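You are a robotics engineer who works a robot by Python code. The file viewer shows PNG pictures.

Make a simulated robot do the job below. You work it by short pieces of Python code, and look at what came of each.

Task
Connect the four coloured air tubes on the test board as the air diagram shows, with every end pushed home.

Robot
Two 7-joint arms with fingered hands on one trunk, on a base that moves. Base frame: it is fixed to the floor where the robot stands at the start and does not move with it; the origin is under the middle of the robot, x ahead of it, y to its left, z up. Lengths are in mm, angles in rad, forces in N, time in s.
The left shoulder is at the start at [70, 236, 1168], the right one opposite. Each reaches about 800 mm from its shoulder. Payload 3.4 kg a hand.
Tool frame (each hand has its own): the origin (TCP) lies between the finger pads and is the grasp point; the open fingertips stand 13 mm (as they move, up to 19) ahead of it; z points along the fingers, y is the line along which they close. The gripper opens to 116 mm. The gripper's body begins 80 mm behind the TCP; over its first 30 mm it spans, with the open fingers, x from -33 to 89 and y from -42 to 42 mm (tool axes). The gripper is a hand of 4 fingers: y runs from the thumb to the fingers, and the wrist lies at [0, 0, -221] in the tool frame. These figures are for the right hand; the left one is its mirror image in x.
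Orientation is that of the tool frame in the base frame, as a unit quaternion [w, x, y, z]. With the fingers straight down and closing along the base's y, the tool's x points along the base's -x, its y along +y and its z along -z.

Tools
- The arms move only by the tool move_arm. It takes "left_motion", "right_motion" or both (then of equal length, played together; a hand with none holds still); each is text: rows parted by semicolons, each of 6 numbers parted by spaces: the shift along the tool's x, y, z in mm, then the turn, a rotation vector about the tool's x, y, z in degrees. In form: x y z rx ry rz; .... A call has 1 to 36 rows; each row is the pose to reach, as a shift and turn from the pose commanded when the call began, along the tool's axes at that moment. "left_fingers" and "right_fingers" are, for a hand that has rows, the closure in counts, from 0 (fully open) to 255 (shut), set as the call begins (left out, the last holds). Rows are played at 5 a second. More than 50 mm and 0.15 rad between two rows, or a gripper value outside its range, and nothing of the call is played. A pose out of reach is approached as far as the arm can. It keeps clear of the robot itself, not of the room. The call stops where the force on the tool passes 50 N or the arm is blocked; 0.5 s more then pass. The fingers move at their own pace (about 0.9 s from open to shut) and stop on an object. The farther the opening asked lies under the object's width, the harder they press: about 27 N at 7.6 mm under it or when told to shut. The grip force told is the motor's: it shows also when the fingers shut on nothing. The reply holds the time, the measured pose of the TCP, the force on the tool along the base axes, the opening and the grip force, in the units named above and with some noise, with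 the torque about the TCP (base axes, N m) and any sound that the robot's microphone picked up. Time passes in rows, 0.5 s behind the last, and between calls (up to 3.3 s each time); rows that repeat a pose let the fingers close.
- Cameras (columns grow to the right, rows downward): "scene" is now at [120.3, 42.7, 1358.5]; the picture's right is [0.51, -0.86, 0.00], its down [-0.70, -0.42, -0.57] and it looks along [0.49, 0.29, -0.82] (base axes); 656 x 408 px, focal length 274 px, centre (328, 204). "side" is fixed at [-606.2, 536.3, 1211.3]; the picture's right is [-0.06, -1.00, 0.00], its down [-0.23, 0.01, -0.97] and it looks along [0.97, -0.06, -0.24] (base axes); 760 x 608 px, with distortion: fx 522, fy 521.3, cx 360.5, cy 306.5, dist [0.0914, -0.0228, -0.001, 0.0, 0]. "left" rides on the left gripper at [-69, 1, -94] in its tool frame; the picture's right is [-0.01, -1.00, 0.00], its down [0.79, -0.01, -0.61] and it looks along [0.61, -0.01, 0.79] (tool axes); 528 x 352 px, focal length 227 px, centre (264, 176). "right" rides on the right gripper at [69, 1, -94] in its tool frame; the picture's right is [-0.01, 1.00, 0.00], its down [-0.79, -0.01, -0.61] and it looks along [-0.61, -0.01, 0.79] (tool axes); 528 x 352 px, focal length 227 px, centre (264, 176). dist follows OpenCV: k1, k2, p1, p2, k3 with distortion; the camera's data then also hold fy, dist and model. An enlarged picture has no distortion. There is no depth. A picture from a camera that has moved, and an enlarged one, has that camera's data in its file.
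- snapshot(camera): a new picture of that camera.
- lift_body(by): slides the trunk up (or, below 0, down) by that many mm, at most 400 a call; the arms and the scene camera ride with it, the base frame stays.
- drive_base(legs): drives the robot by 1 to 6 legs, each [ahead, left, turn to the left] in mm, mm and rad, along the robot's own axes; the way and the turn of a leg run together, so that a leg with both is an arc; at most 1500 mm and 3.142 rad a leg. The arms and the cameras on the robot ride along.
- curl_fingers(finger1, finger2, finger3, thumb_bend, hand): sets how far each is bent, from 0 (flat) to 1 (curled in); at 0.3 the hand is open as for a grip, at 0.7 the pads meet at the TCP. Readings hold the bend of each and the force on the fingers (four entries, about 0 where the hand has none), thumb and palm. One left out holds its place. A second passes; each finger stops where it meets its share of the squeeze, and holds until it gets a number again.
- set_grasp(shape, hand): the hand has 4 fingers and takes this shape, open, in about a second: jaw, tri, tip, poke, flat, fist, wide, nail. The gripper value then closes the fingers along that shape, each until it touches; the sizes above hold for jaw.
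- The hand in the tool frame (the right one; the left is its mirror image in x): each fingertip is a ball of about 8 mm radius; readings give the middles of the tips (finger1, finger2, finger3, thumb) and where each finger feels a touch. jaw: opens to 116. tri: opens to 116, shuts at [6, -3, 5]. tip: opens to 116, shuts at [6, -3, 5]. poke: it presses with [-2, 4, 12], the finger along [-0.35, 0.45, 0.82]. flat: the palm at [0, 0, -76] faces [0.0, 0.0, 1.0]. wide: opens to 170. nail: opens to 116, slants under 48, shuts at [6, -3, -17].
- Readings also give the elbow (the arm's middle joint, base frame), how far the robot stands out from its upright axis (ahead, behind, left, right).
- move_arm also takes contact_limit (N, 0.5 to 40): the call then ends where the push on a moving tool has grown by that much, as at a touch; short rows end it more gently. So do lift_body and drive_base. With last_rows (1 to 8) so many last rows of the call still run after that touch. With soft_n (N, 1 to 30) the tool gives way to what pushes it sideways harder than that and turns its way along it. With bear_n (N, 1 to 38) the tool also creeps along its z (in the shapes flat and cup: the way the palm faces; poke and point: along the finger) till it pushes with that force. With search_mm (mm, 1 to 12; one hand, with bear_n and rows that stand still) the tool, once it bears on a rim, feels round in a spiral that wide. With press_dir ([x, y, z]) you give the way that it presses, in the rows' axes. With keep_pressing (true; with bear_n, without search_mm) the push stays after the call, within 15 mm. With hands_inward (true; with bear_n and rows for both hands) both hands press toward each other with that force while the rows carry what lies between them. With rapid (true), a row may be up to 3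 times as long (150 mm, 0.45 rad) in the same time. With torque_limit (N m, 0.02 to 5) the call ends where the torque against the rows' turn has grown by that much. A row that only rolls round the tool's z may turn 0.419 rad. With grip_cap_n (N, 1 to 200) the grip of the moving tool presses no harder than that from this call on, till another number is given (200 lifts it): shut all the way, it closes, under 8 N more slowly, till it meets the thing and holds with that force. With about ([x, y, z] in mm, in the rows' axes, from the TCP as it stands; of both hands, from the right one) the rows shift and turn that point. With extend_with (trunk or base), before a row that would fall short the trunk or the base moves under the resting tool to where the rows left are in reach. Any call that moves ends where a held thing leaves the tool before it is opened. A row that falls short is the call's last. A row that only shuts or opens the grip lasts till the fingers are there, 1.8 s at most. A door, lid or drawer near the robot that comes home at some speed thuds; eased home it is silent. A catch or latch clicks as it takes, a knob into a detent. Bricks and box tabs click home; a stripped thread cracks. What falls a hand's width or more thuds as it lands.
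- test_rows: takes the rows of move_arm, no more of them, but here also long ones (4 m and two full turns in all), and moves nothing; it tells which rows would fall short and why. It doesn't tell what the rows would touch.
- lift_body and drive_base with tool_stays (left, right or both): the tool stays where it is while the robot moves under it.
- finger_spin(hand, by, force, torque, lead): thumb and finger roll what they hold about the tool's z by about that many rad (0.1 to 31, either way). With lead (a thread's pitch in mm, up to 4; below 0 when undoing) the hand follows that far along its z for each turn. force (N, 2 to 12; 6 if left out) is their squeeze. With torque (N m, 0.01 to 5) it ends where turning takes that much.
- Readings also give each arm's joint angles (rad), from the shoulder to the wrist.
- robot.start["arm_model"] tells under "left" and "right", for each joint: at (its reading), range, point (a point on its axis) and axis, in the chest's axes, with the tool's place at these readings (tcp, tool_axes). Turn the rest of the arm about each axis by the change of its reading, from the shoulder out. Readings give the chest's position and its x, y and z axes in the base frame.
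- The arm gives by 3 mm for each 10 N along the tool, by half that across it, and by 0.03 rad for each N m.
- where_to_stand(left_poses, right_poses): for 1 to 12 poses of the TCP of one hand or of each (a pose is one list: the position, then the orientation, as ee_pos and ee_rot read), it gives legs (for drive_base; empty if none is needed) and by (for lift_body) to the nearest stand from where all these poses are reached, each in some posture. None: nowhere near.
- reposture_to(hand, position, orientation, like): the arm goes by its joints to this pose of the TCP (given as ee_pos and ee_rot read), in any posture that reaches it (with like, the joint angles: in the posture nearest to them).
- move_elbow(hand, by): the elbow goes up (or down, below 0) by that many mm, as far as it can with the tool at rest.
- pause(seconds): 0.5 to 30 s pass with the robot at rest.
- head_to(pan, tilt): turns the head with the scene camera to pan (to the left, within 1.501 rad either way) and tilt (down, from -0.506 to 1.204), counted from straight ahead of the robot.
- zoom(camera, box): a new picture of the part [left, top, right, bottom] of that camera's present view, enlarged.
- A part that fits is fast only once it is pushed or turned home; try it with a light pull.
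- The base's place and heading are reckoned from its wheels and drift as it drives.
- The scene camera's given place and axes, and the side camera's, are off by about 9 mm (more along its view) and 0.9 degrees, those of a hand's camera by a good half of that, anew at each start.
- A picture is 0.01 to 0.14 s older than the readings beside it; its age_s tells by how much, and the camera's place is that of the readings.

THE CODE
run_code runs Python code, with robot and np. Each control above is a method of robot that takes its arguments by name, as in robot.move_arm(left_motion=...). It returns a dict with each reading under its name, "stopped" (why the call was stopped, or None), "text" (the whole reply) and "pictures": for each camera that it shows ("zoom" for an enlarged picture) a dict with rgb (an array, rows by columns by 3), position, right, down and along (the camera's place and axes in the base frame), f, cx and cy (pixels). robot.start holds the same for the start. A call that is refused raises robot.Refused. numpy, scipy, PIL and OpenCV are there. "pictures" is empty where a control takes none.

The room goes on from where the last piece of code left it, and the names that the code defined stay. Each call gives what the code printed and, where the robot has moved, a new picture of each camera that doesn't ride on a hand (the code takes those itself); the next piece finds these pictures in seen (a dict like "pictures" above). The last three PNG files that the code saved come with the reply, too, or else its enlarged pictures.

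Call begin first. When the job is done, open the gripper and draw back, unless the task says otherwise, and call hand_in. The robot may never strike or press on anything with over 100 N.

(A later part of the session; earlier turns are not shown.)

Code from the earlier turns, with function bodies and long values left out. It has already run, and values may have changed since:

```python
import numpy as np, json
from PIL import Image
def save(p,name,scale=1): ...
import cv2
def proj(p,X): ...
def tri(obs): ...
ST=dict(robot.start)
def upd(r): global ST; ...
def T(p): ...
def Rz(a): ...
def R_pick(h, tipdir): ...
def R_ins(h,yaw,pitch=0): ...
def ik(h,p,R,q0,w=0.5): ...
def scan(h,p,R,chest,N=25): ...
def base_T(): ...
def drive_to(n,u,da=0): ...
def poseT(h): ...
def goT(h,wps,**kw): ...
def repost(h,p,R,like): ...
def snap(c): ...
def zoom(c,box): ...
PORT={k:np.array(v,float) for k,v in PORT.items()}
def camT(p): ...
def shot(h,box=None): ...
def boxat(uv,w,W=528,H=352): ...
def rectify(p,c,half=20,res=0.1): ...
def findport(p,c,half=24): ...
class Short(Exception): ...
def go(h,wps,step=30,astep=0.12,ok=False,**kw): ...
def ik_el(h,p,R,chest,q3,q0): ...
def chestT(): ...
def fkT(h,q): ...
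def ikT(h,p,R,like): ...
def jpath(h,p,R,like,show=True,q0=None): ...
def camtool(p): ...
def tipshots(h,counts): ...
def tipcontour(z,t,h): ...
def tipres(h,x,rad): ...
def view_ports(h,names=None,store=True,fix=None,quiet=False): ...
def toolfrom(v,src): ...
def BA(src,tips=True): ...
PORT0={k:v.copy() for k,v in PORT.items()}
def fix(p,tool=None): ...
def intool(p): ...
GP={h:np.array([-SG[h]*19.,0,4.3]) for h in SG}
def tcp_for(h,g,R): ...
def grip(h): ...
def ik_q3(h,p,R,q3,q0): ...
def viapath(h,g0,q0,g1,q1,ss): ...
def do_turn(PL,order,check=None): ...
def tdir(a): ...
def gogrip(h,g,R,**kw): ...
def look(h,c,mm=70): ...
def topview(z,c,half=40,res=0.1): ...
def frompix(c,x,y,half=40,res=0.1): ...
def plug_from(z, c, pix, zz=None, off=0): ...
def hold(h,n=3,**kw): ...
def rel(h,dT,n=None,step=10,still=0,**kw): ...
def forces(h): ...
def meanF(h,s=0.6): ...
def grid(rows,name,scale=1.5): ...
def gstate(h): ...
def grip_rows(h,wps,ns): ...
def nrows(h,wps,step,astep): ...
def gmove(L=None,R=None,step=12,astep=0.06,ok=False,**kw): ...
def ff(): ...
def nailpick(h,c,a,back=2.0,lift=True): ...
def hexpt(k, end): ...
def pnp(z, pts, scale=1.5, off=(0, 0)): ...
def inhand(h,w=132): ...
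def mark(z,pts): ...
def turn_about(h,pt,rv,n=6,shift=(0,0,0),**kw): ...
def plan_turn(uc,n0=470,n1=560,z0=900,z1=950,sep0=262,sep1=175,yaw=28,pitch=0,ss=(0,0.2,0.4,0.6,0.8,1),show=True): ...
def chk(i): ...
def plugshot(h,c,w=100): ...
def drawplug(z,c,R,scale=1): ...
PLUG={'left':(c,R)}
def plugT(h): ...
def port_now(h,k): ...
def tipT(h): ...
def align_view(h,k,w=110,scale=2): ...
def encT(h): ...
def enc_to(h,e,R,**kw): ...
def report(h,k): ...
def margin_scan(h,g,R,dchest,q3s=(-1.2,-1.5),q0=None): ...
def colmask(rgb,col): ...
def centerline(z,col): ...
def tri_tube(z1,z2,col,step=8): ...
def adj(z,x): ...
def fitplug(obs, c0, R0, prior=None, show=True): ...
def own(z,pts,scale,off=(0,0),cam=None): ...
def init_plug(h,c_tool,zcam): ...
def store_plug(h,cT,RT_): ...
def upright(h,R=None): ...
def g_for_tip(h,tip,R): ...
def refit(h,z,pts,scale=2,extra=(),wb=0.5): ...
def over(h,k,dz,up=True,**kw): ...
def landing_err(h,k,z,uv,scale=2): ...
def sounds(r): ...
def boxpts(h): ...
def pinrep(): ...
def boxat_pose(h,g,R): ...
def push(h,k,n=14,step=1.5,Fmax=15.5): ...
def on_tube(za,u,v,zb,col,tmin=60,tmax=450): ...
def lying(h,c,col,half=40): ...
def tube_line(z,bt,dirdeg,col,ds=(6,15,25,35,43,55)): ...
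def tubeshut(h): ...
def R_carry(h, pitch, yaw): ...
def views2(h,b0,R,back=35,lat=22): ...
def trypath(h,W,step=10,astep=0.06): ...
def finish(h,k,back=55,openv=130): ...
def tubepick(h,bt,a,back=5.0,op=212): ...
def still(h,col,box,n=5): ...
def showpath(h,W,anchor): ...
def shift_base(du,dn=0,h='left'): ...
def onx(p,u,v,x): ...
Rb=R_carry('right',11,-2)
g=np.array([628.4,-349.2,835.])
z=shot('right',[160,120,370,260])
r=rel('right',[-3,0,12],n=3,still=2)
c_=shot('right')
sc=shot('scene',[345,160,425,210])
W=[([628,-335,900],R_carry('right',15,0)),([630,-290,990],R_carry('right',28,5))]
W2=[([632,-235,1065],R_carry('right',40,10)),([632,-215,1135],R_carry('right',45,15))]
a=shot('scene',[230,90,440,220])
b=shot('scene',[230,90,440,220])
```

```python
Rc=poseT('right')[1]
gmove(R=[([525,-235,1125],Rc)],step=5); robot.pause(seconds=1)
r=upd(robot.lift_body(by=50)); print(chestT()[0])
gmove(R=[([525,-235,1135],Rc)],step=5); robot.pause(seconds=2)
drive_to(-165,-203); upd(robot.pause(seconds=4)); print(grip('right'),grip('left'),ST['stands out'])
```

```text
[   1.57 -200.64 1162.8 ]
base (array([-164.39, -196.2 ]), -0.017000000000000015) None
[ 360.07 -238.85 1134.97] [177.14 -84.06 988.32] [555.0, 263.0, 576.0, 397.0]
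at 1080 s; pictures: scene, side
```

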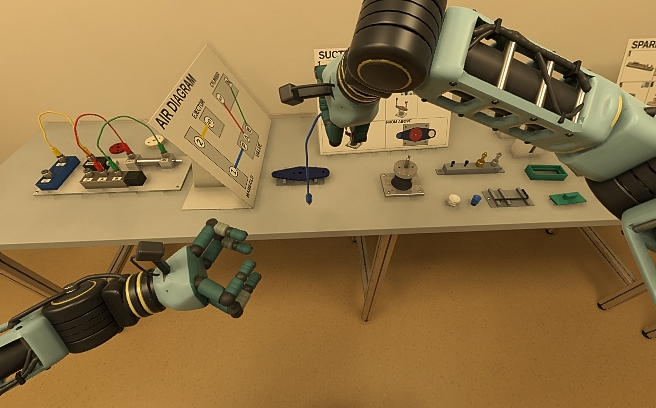

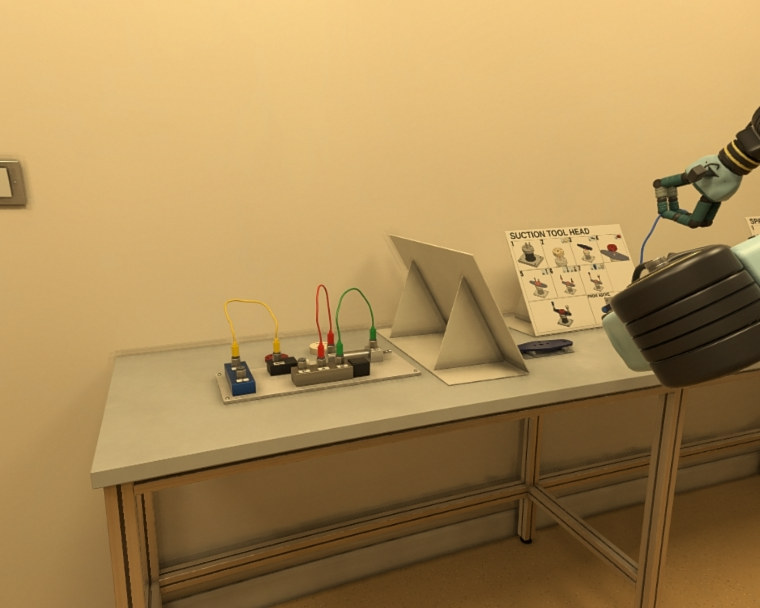

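```python
drive_to(-164,350); robot.pause(seconds=2); drive_to(-75,520); upd(robot.pause(seconds=4))
print(grip('right'),grip('left')); gstate('right')
sc=shot('scene'); save(sc,'a.png',1.5)
```

```text
base (array([-157.52,  349.41]), -0.02300000000000002) None
base (array([-72.65, 519.63]), 0.0020000000000000018) None
[ 453.4   490.48 1135.17] [267.68 640.76 990.04]
right w 0.0 gf 12.3 [0.0, 0.1, 0.0, 0.1, 0.1, 0.0] [[18.7, 7.5, -16.2], [-18.0, 4.4, -16.9], [-19.4, -6.2, -16.7], [19.4, -4.9, -16.5]] F [-0.22  0.28 -0.5 ] grip [ 453.4   490.48 1135.17]
at 1096 s; pictures: scene, side, a.png
```

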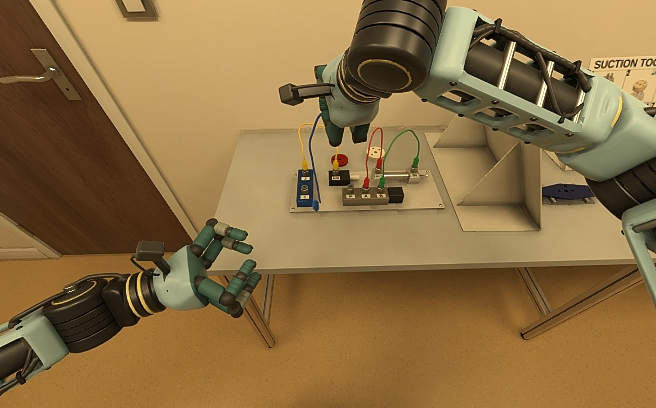

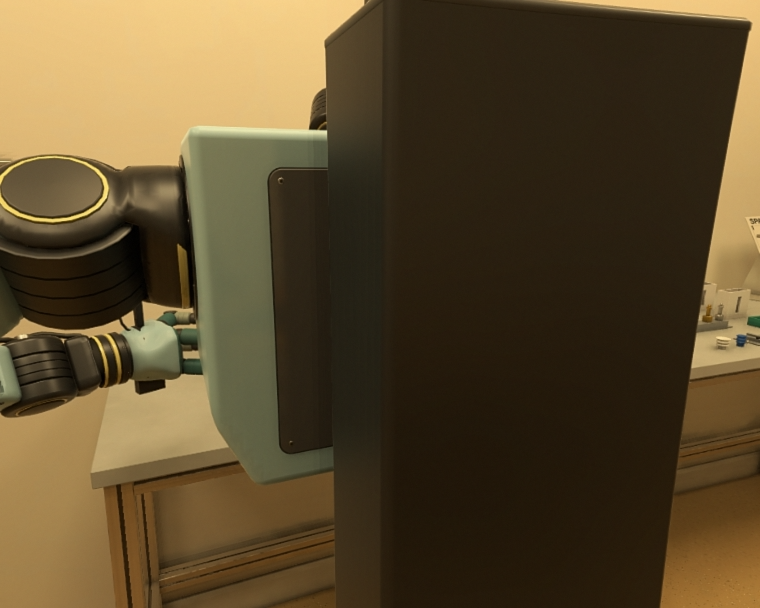

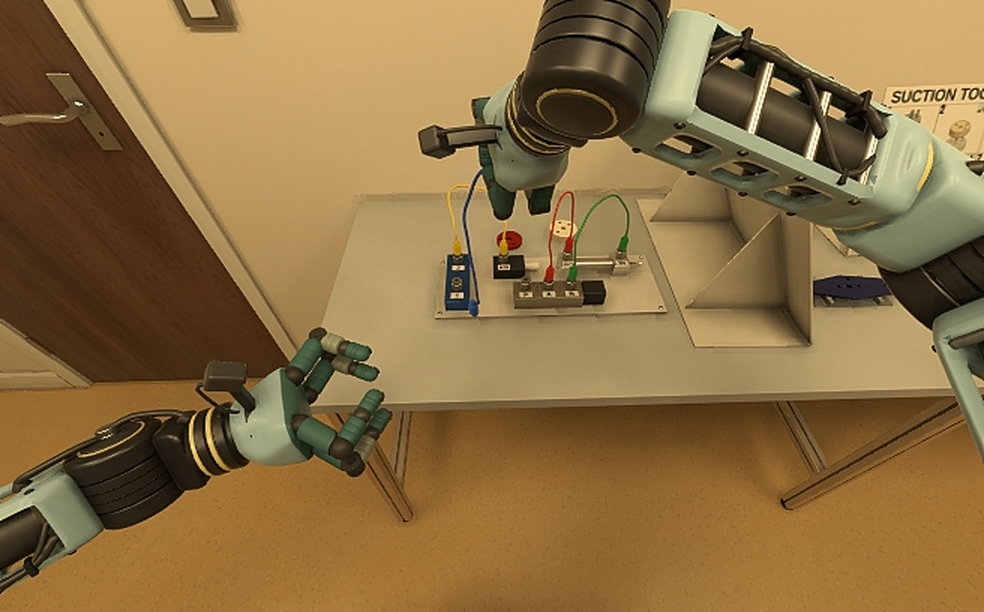

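```python
Rc=poseT('right')[1]
Rl=R_ins('left',-36,0); f=tdir(-36); l=tdir(54)
c0=np.array([467,507,922.])
gmove(R=[([465,465,1130],Rc),([480,442,1125],Rc)],L=[([345,640,960],R_ins('left',-50,0)),(c0-65*f+25*l,Rl)],step=8,left_fingers=100); robot.pause(seconds=6)
print(ST['left_joint angles'],T(ST['left_elbow']))
v1=fix(shot('left'))
gmove(L=[(c0-65*f-20*l,Rl)],step=10); robot.pause(seconds=0.5)
v2=fix(shot('left')); grid([[v1,v2]],'a.png',1.4)
```

```text
[0.028, 0.543, -0.611, 2.04, -0.248, -0.182, 2.269] [ 27.6  880.45 921.1 ]
at 1114 s; pictures: scene, side, a.png
```

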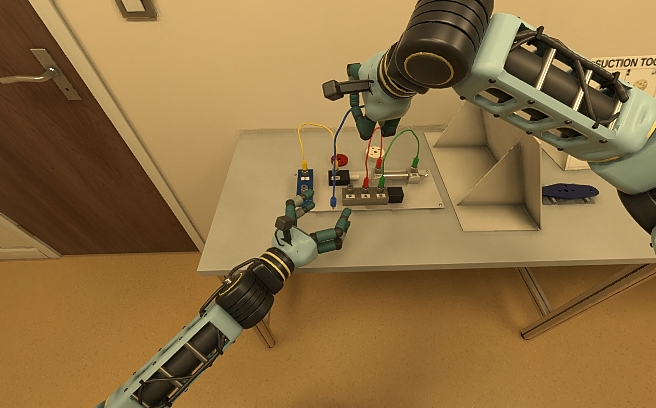

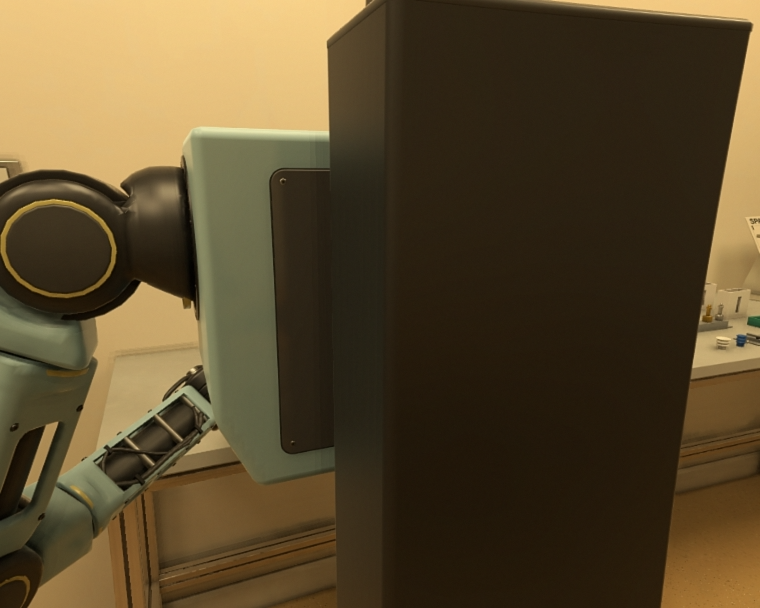

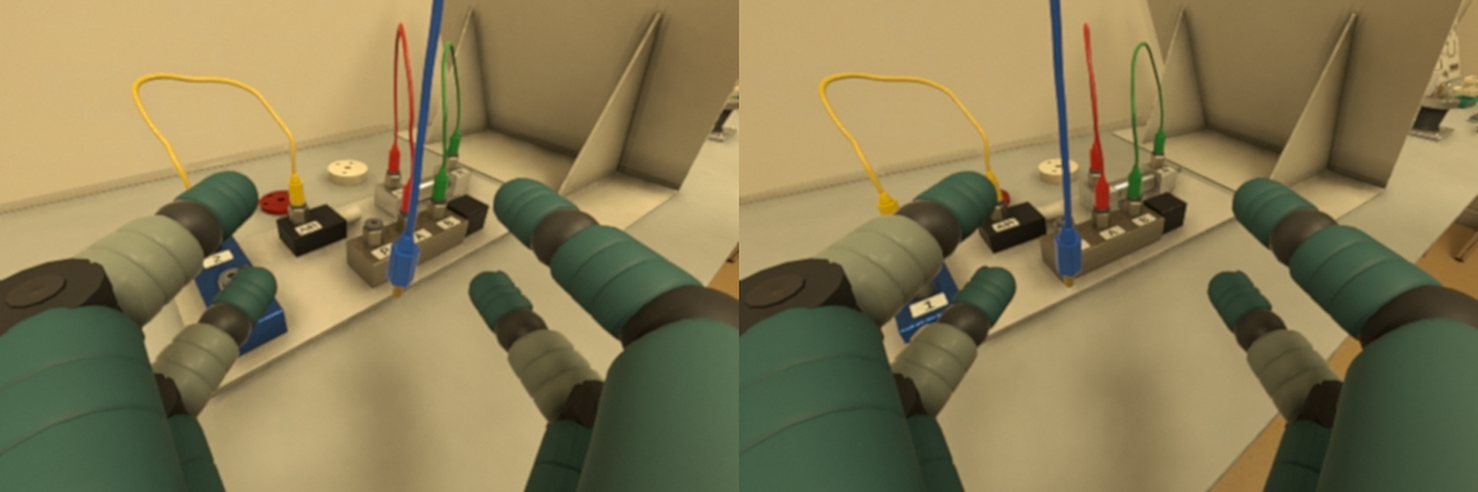

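```python
robot.pause(seconds=8)
P=tri_tube(v1,v2,'blue',step=8); print(P.round(1)[-12:])
i=np.nonzero(P[:,3]>6)[0][0]; b0=P[i-1,:3].copy(); b0[2]-=4; print(b0)
w1,w2=views2('left',b0,Rl,back=40); grid([[w1,w2]],'a.png',1.3)
P=tri_tube(w1,w2,'blue',step=12); print(P.round(1))
```

```text
[[473.3 507.4 952.9   2.5]
 [472.4 507.9 948.2   1.9]
 [472.3 507.5 942.7   2.5]
 [472.4 507.4 937.    2.6]
 [471.7 508.2 931.7   2.7]
 [472.7 507.6 924.8   2.1]
 [472.  508.4 918.9   2.1]
 [475.2 507.3 909.8   5.1]
 [475.8 507.2 902.   12.1]
 [477.  506.2 893.   12.6]
 [477.4 506.5 884.5  12.1]
 [474.2 509.2 879.6   9.7]]
[475.15 507.3  905.84]
[[466.5 512.3 963.7   3. ]
 [466.5 512.3 961.2   3.1]
 [466.4 512.4 958.7   3.1]
 [465.9 512.7 956.3   3.2]
 [465.8 512.7 953.7   3. ]
 [465.3 512.9 951.1   3.5]
 [465.1 513.  948.4   3.3]
 [464.5 513.4 945.8   3.3]
 [464.4 513.4 942.8   3.4]
 [464.5 513.5 939.6   3.2]
 [464.2 513.9 936.7   3.3]
 [464.  514.1 933.5   3.3]
 [464.2 514.  929.8   3.1]
 [464.1 514.3 926.4   2.9]
 [464.7 513.8 922.    2.8]
 [465.2 513.8 917.7   6.2]
 [467.3 513.3 911.8  10.8]
 [465.2 513.7 909.2  13.5]
 [467.4 512.6 902.3  12.2]
 [468.1 512.3 896.7  12. ]
 [468.  512.6 891.9  11.9]
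 [465.1 515.1 891.    9.3]]
at 1126 s; pictures: scene, side, a.png
```

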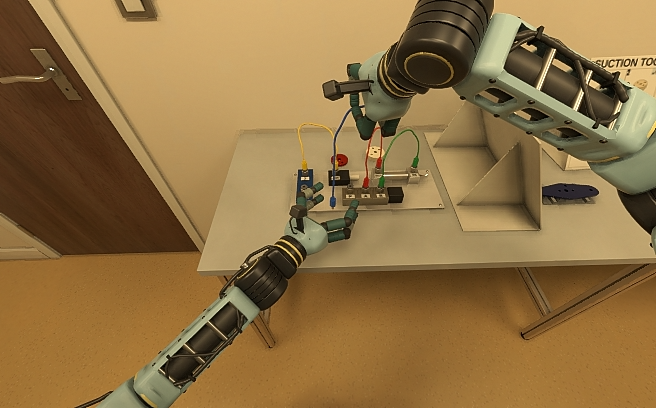

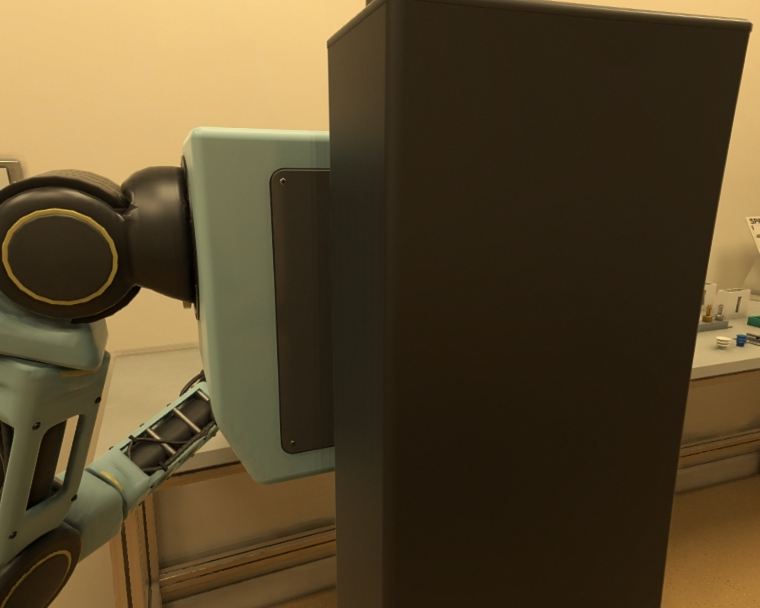

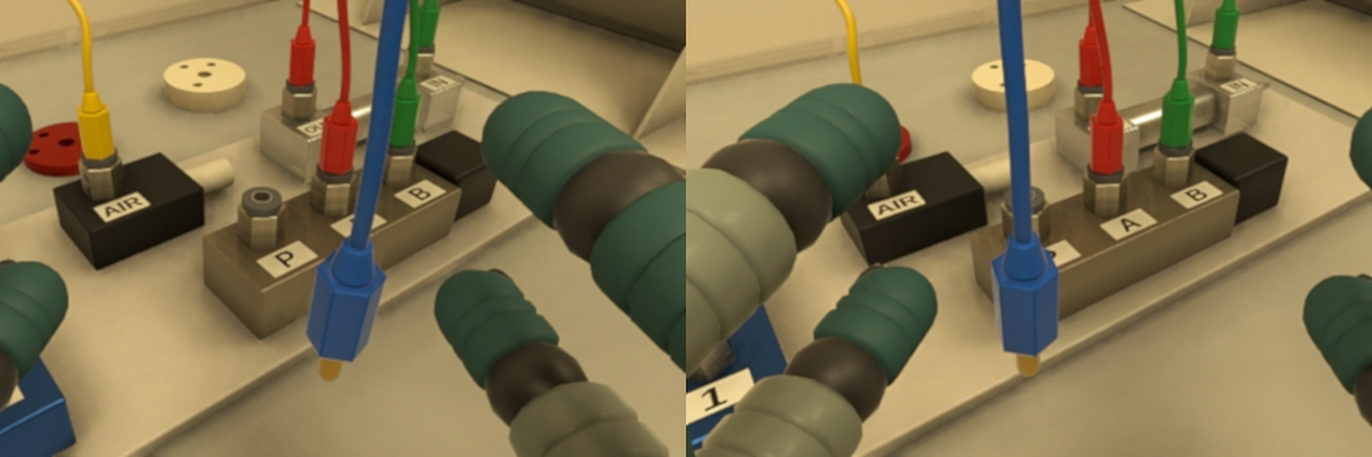

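```python
Rl=R_ins('left',-36,4); g=np.array([464.3,514.1,922.5])
gmove(L=[(g-30*f,Rl),(g+0.5*f,Rl)],step=6,left_fingers=170); hold('left',2,left_fingers=205); robot.pause(seconds=1)
z=shot('left',[210,225,315,295]); save(z,'a.png',2)
z2=shot('left',[175,130,385,270]); Image.fromarray(mark(z2,[GP['left'],GP['left']*[-1,1,1]])).save('b.png')
```

```text
at 1130 s; pictures: scene, side, a.png, b.png
```

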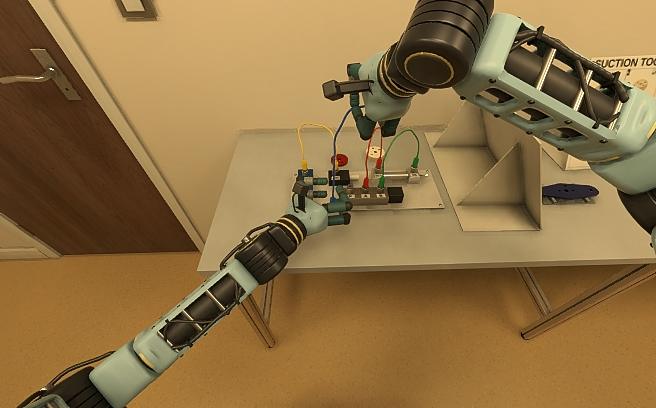

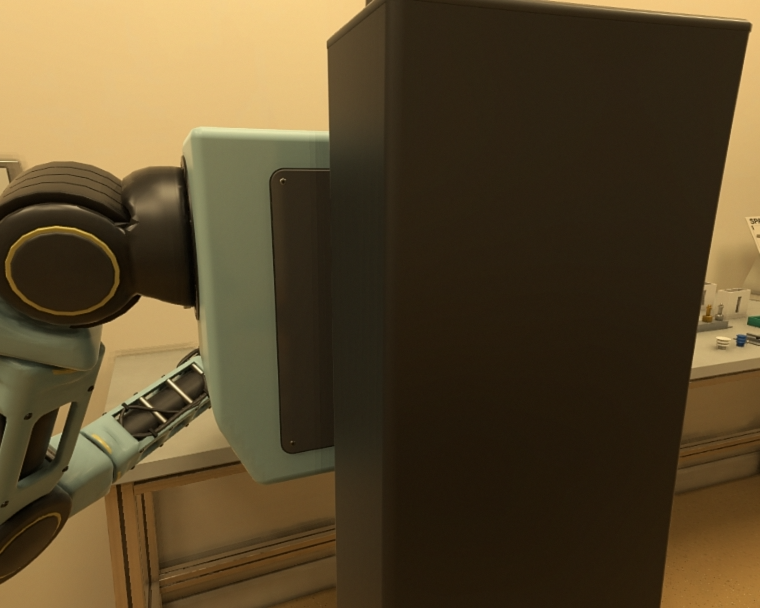

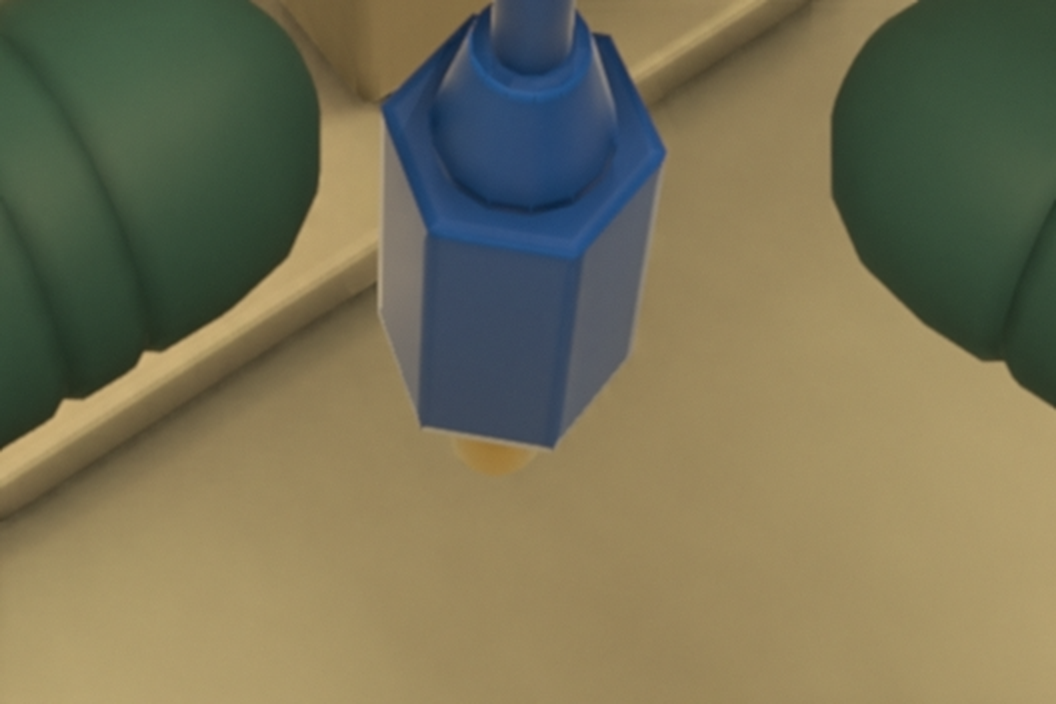

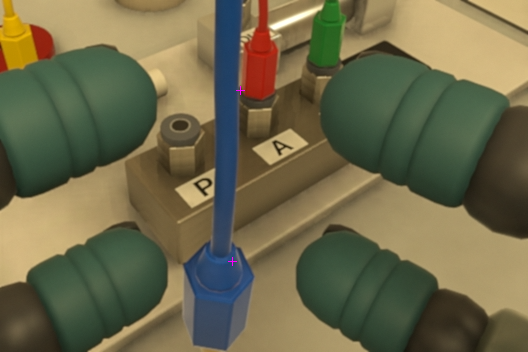

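```python
pts=[(5,-1,609,36),(0,-1,665,153),(1,-1,580,258),(2,-1,428,234),(3,-1,382,108),(0,1,629,355),(1,1,554,447),(2,1,421,428),(3,1,379,313)]
c,R=pnp(intool(z),pts,2); btl=c-19*R[:,2]; print('boot top in tool',btl)
```

```text
centre [43.48  2.56 -3.87] axis [0.993, 0.034, 0.11] theta 6.3 err px 1.6
boot top in tool [24.6   1.91 -5.96]
at 1130 s; pictures: none, as the robot has not moved
```

```python
z=still('left','blue',[210,215,315,285],n=4)
zr=look('right',grip('left')-[0,0,15],60); save(z,'a.png',1.5); save(zr,'b.png',2)
```

```text
(257.8, 268, 16941) (258.1, 268, 16897) (258.0, 268, 16956) (257.7, 269, 17013)
at 1133 s; pictures: scene, side, a.png, b.png
```

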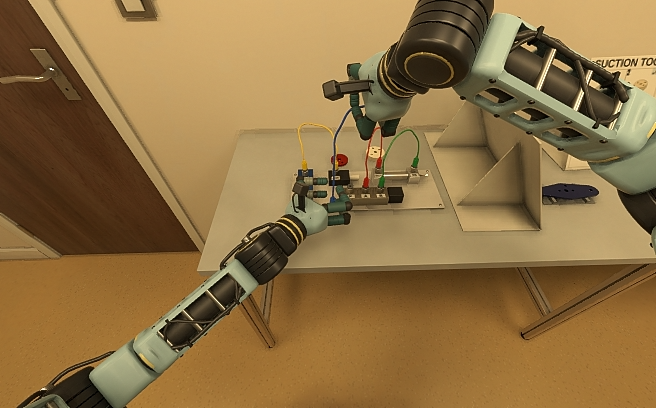

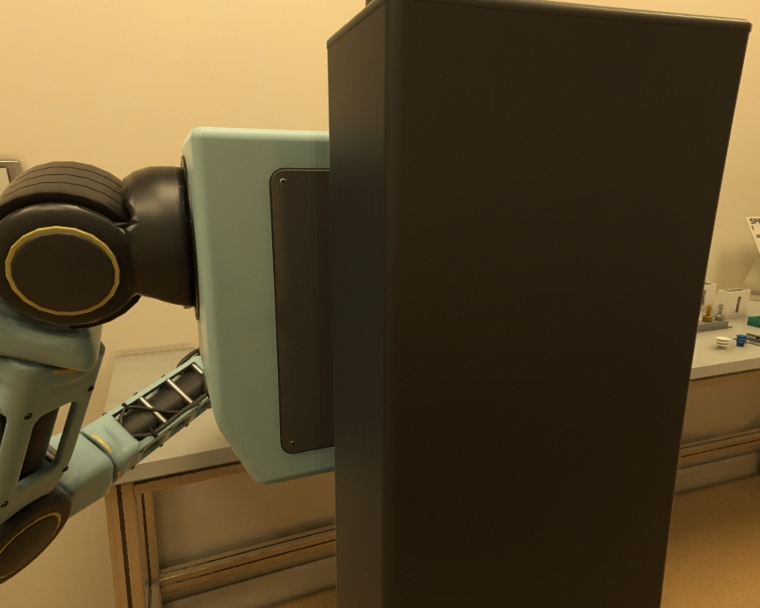

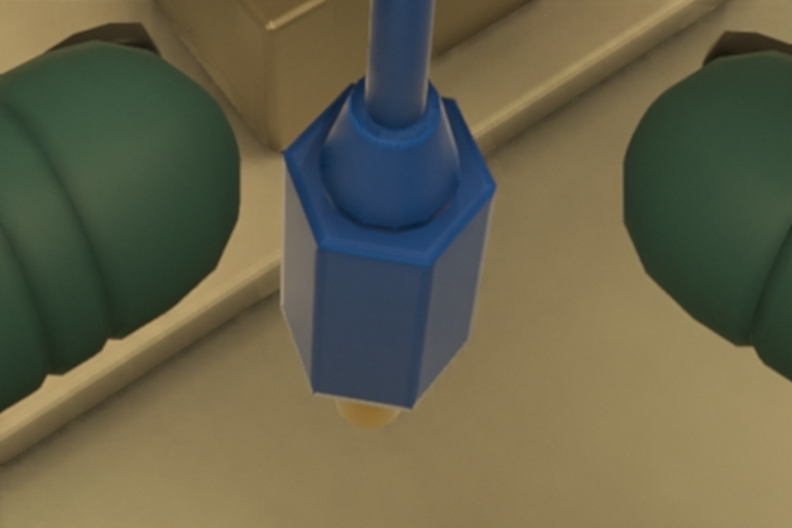

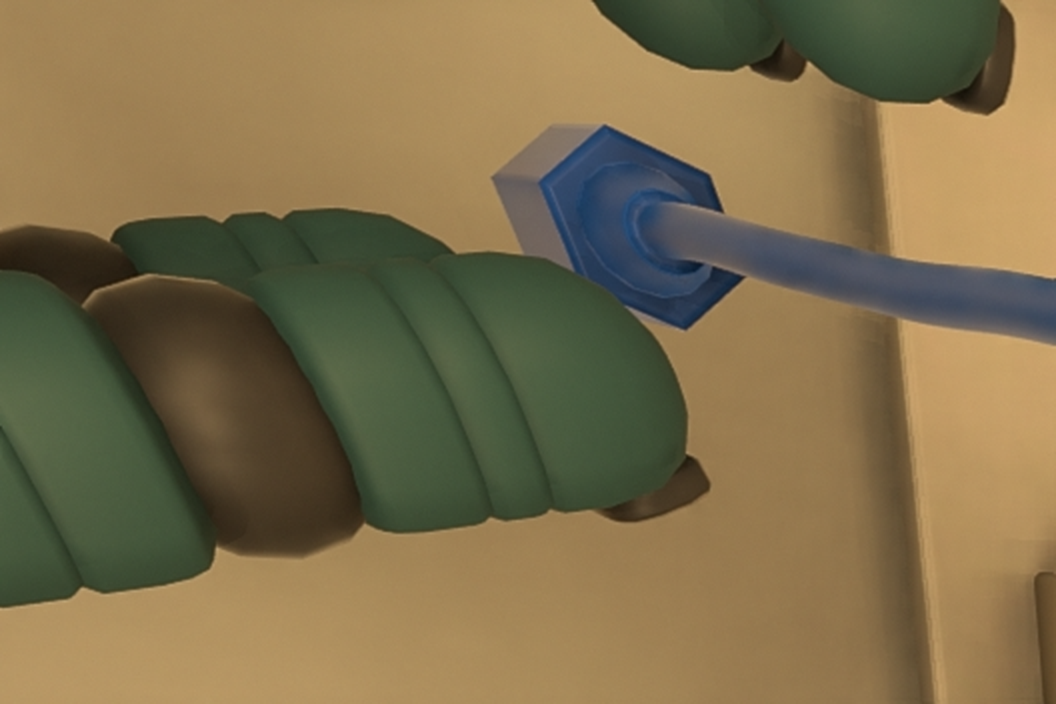

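```python
zf=fix(z); X,e=tri([(zf,397/1.5,108/1.5),(zr,668/2,231/2)]); t,Rt=poseT('left'); print('boot',Rt.T@(X-t),e)
im=zr['rgb'].copy()
for p_ in ST['left_fingertips']:
    uv=proj(zr,t+Rt@np.array(p_)); d=(t+Rt@np.array(p_)-zr['position'])@zr['along']; cv2.circle(im,(int(uv[0]),int(uv[1])),int(zr['f']*8/d),(255,0,255),1)
Image.fromarray(im).resize((1056,704),Image.LANCZOS).save('b.png')
z2=fix(shot('left',[175,130,385,270])); cl=centerline(z2,'blue')
for u,v,w in cl[10:240:30]: print([(Rt.T@(X-t)).round(1) for X in on_tube(z2,u,v,zr,'blue',80,150)])
```

```text
boot [25.04  2.37 -5.29] [0.4, 0.4]
[]
[]
[]
[]
[]
[array([ -5.7,   1.7, -13.2])]
[array([ -0.9,   1.8, -15. ]), array([  2.7,   1.8, -11.4])]
[array([  6.5,   2. , -14.6]), array([ 10.8,   1.9, -10.7]), array([20.5,  1.8, -1.8])]
at 1133 s; pictures: b.png
```

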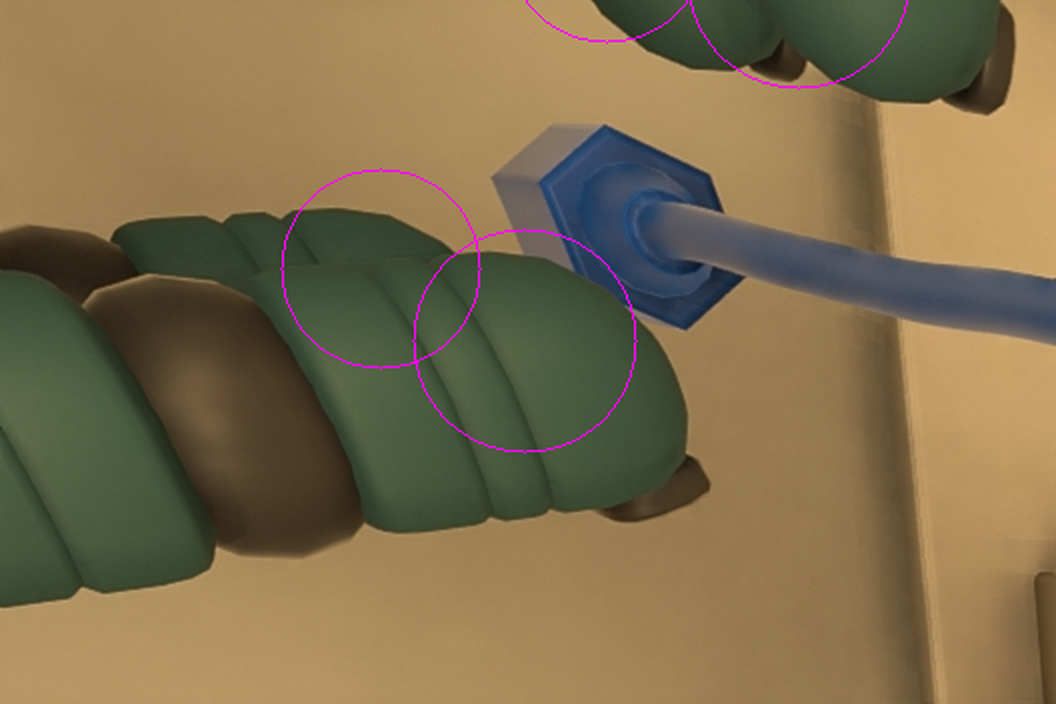

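```python
rel('left',Rt@np.array([-2.3,2.2,5.5]),n=3,still=1); hold('left',3,left_fingers=225)
z=shot('left',[210,225,315,295]); zr=look('right',grip('left')+[0,0,10],70); save(z,'a.png',2); save(zr,'b.png',2)
```

```text
at 1135 s; pictures: scene, side, a.png, b.png
```

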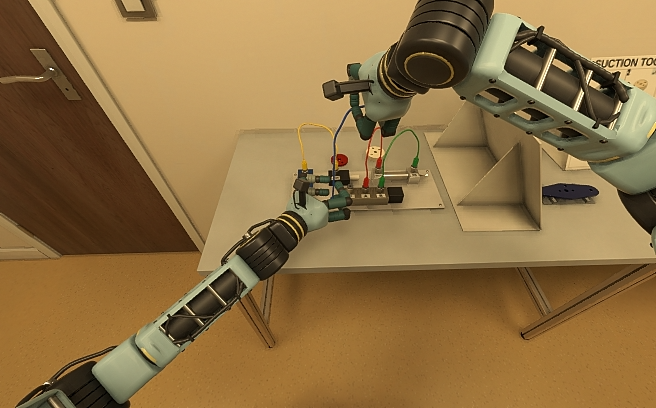

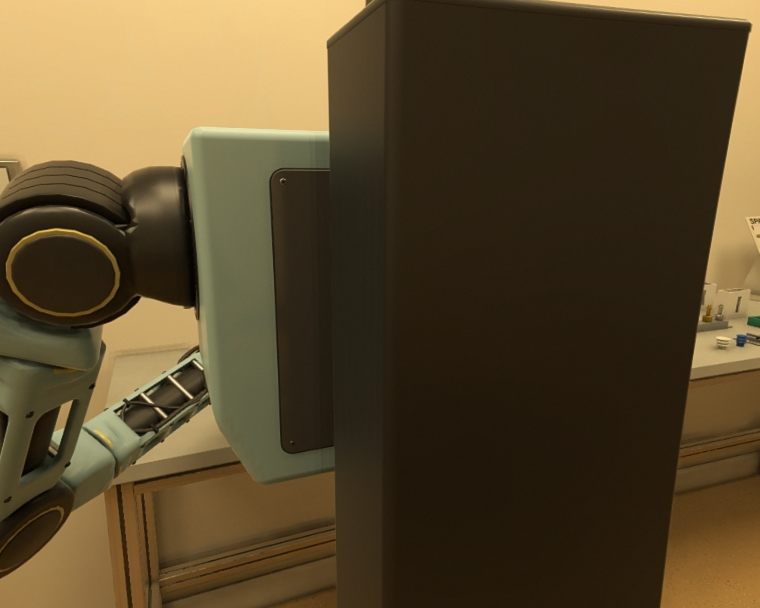

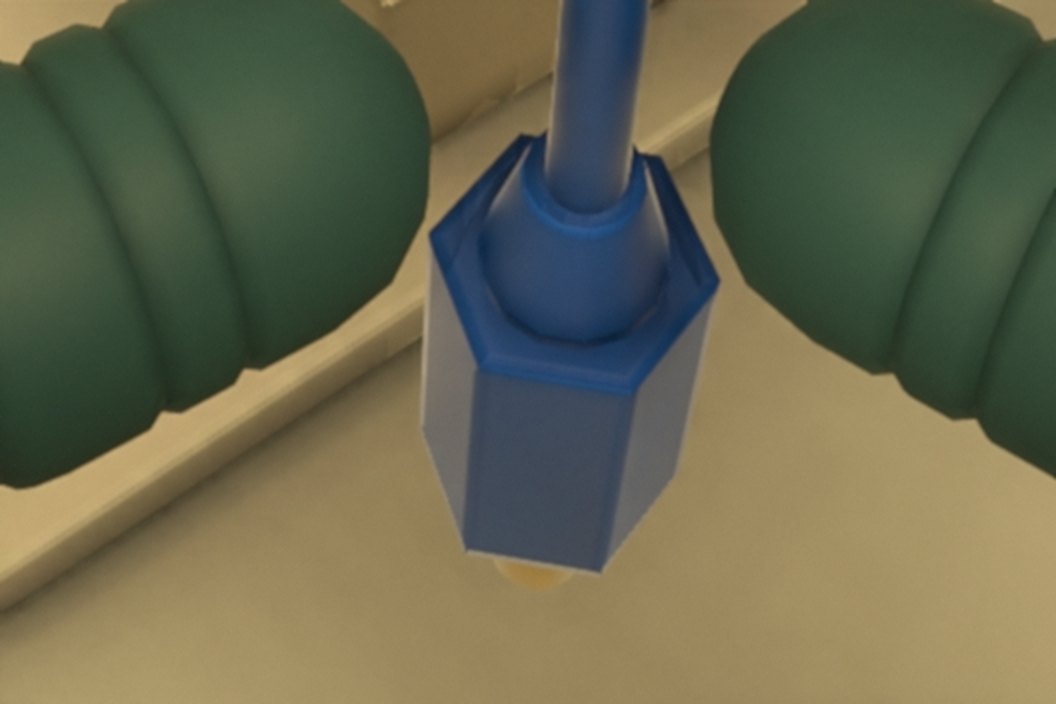

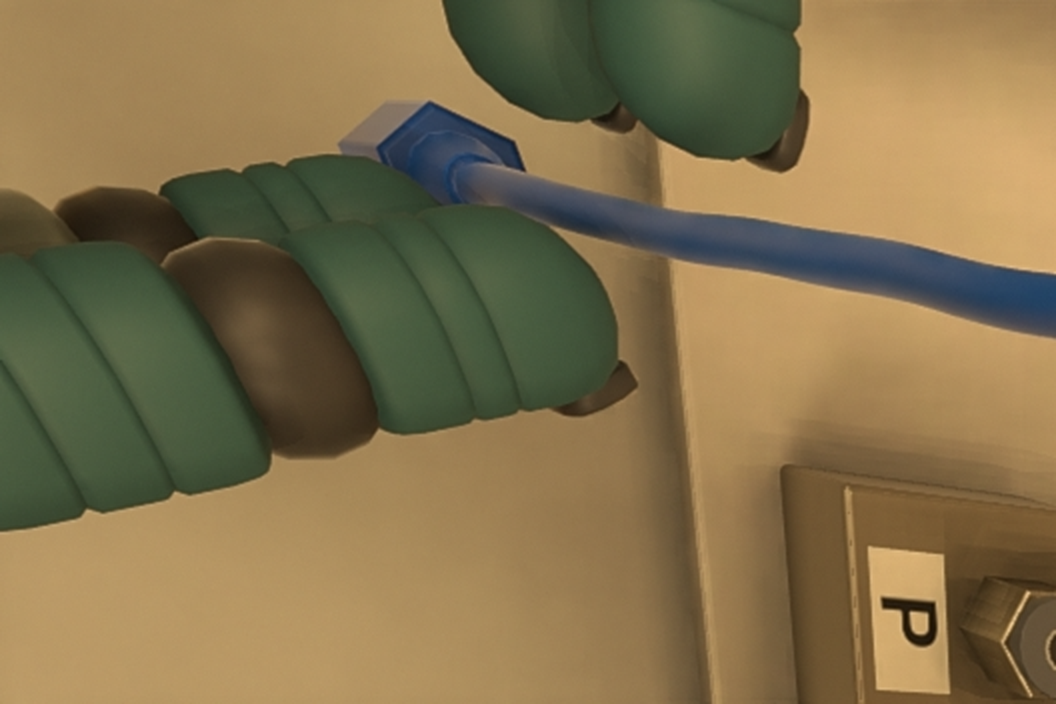

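```python
rel('left',Rt@np.array([-0.8,-0.5,1.6]),n=2,still=1)
r=hold('left',6,left_fingers=255,grip_cap_n=200); gstate('left')
z=shot('left',[210,238,315,308]); zr=look('right',grip('left')+[0,0,10],70); save(z,'a.png',2); save(zr,'b.png',1.3)
```

```text
left w 0.0 gf 26.7 [0.1, 0.0, 0.1, 0.1, 0.0, 0.0] [[-19.2, 5.3, -17.5], [18.7, 4.4, -17.9], [18.4, -5.1, -18.8], [-19.3, -3.6, -17.8]] F [-0.06  0.13 -0.5 ] grip [469.15 511.53 925.17]
at 1137 s; pictures: scene, side, a.png, b.png
```

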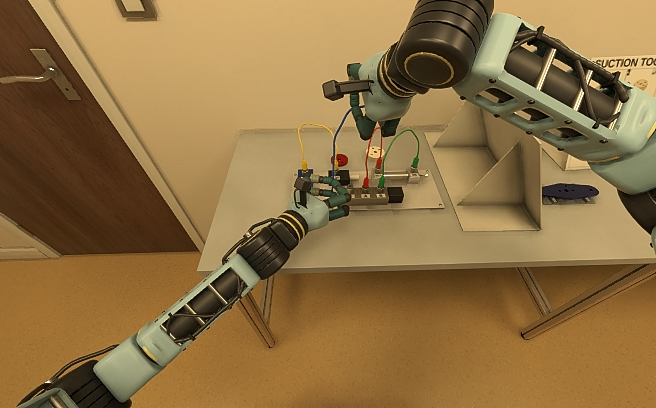

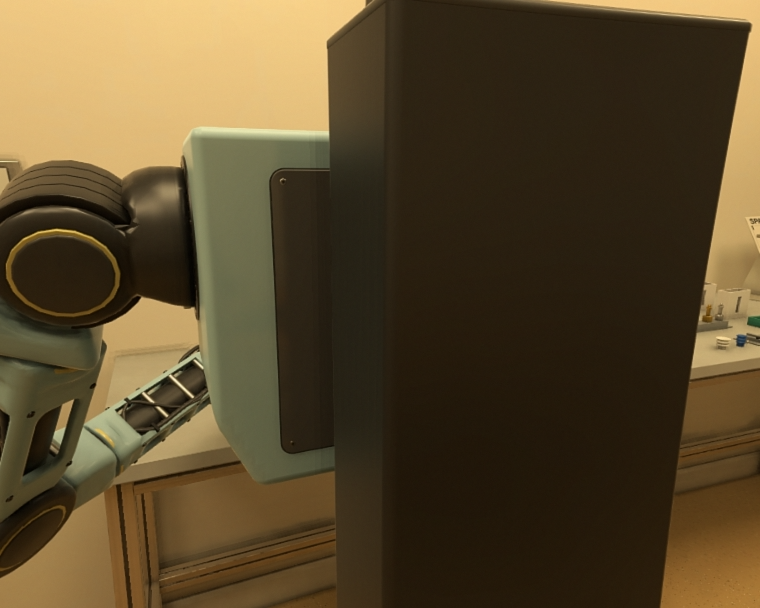

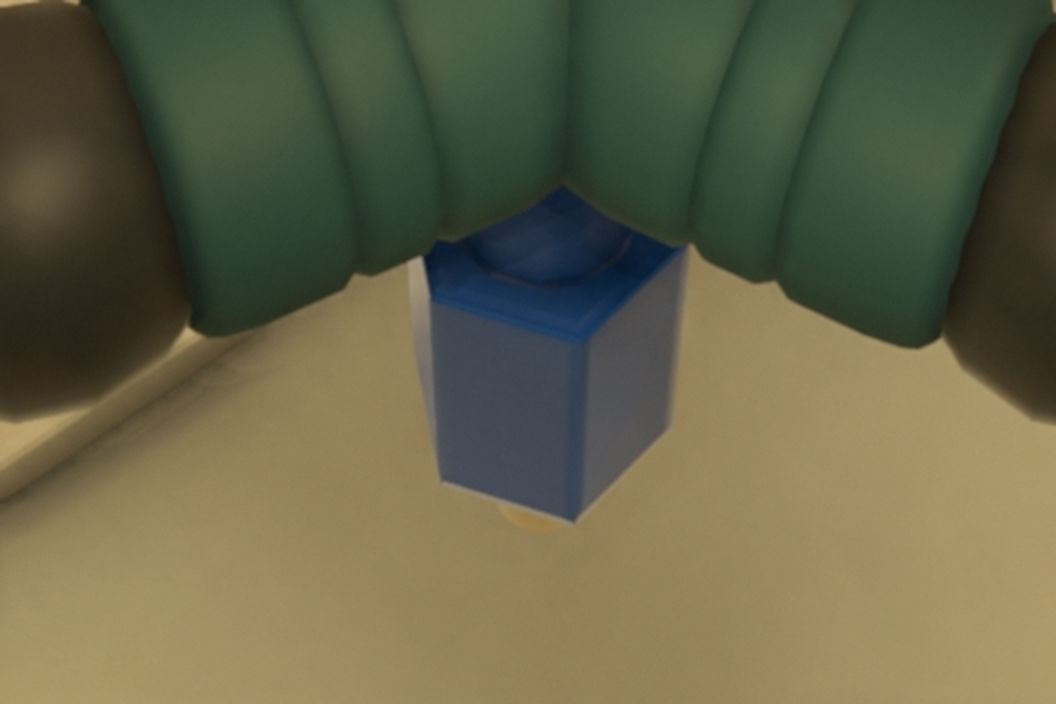

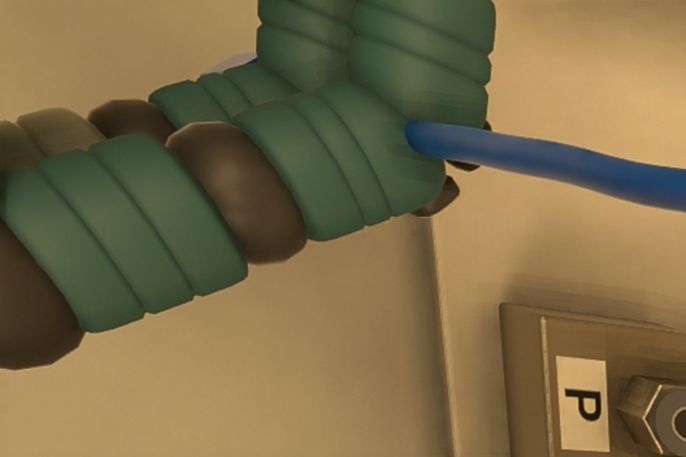

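```python
PLUG['left']=(np.array([25.3,0.5,-14.3])+19*R[:,2],R)
refit('left',z,[(0,-1,688,245),(1,-1,583,342),(2,-1,430,299),(0,1,667,428),(1,1,577,521),(2,1,441,482)],wb=1.2)
oR=view_ports('right',names=['P','1'],store=False,fix=fix)
for k in('P','1'):
    zz=look('right',PORT[k],70); s,X,uv=findport(zz,PORT[k],24); print(k,s,X-PORT[k])
s,X,uv=findport(w1,PORT['P'],24); print('left view',s,X-PORT['P'])
```

```text
fit centre [468.01 513.47 896.94] axis [ 0.02 -0.03 -1.  ] res 2.5
in tool [ 47.31   0.81 -13.06] [ 0.99 -0.01  0.1 ] boot top [ 28.41   1.09 -15.01]
right [ 484.  462. 1118.] {'P': [561.1, 464.6]}
P 0.9413872361183167 [3.7 6.3 0. ]
1 0.2525979280471802 [ 12.9 -16.1   0. ]
left view 0.8505110144615173 [2.4 4.8 0. ]
at 1137 s; pictures: 1709_zoom.png, 1711_zoom.png, 1713_zoom.png
```

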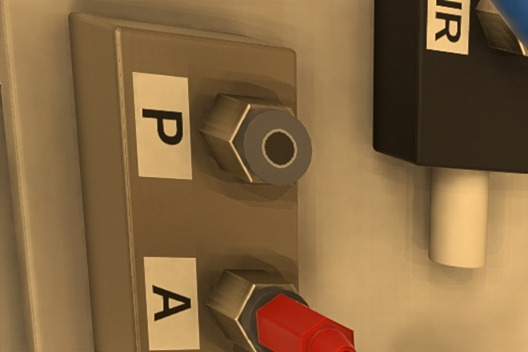

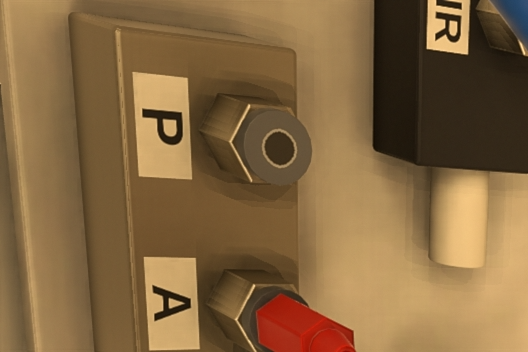

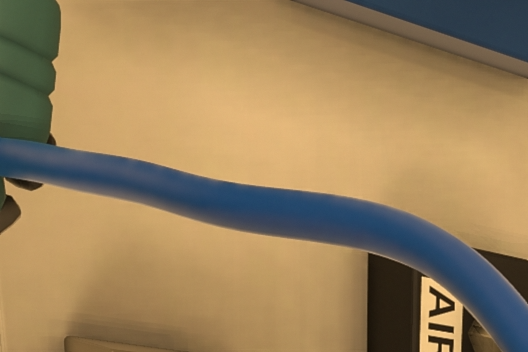

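```python
for k in('P','1','2','AIR','A'): PORT[k]=PORT0[k]+np.array([3,5.3,0])
Rq=PLUG['left'][1]; PLUG['left']=(np.array([25.8,0.8,-16.2])+19*Rq[:,2],Rq)
refit('left',z,[(0,-1,688,245),(1,-1,583,342),(2,-1,430,299),(0,1,667,428),(1,1,577,521),(2,1,441,482)],wb=0.15)
Rl=Rz(-2)@upright('left'); print(Rl[:,2],Rl[:,1])
gl=grip('left'); gr=grip('right'); Rc=poseT('right')[1]; R0=poseT('left')[1]
g2=g_for_tip('left',PORT['P']+[0,0,18],Rl); print(g2)
gmove(R=[(gr,Rc),([515,410,1110],Rc),([545,385,1085],Rc)],L=[(gl+[0,0,18],R0),([515,490,942],Rl),(g2,Rl)],step=7); hold('left',1)
print(ST['right_joint angles'],ST['left_joint angles'],forces('right'),forces('left'))
z,im=align_view('left','P'); Image.fromarray(im).save('a.png'); report('left','P'); save(shot('left'),'b.png',1.3)
```

```text
fit centre [467.15 514.15 899.38] axis [ 0.03 -0.03 -1.  ] res 3.1
in tool [ 44.94   0.86 -14.33] [ 0.99 -0.01  0.11] boot top [ 26.06   1.08 -16.4 ]
[ 0.78 -0.61 -0.11] [0.62 0.79 0.01]
[562.98 460.17 926.12]
[1.401, 0.698, -1.154, 1.78, 0.965, -1.309, 0.759] [0.668, 0.236, -0.925, 1.408, 0.012, -0.26, 2.201] [ 0.6  -0.09  0.8 ] [-0.03 -0.1  -0.7 ]
rel. hole (fwd,left,up): plug [ 0.36  0.01 44.19] tip [ 0.39 -0.05 18.19] axis [ 0. -0. -1.] pads [ 4.48 -1.09 69.83] enc [  8.58  -1.45 107.61]
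at 1143 s; pictures: scene, side, a.png, b.png
```

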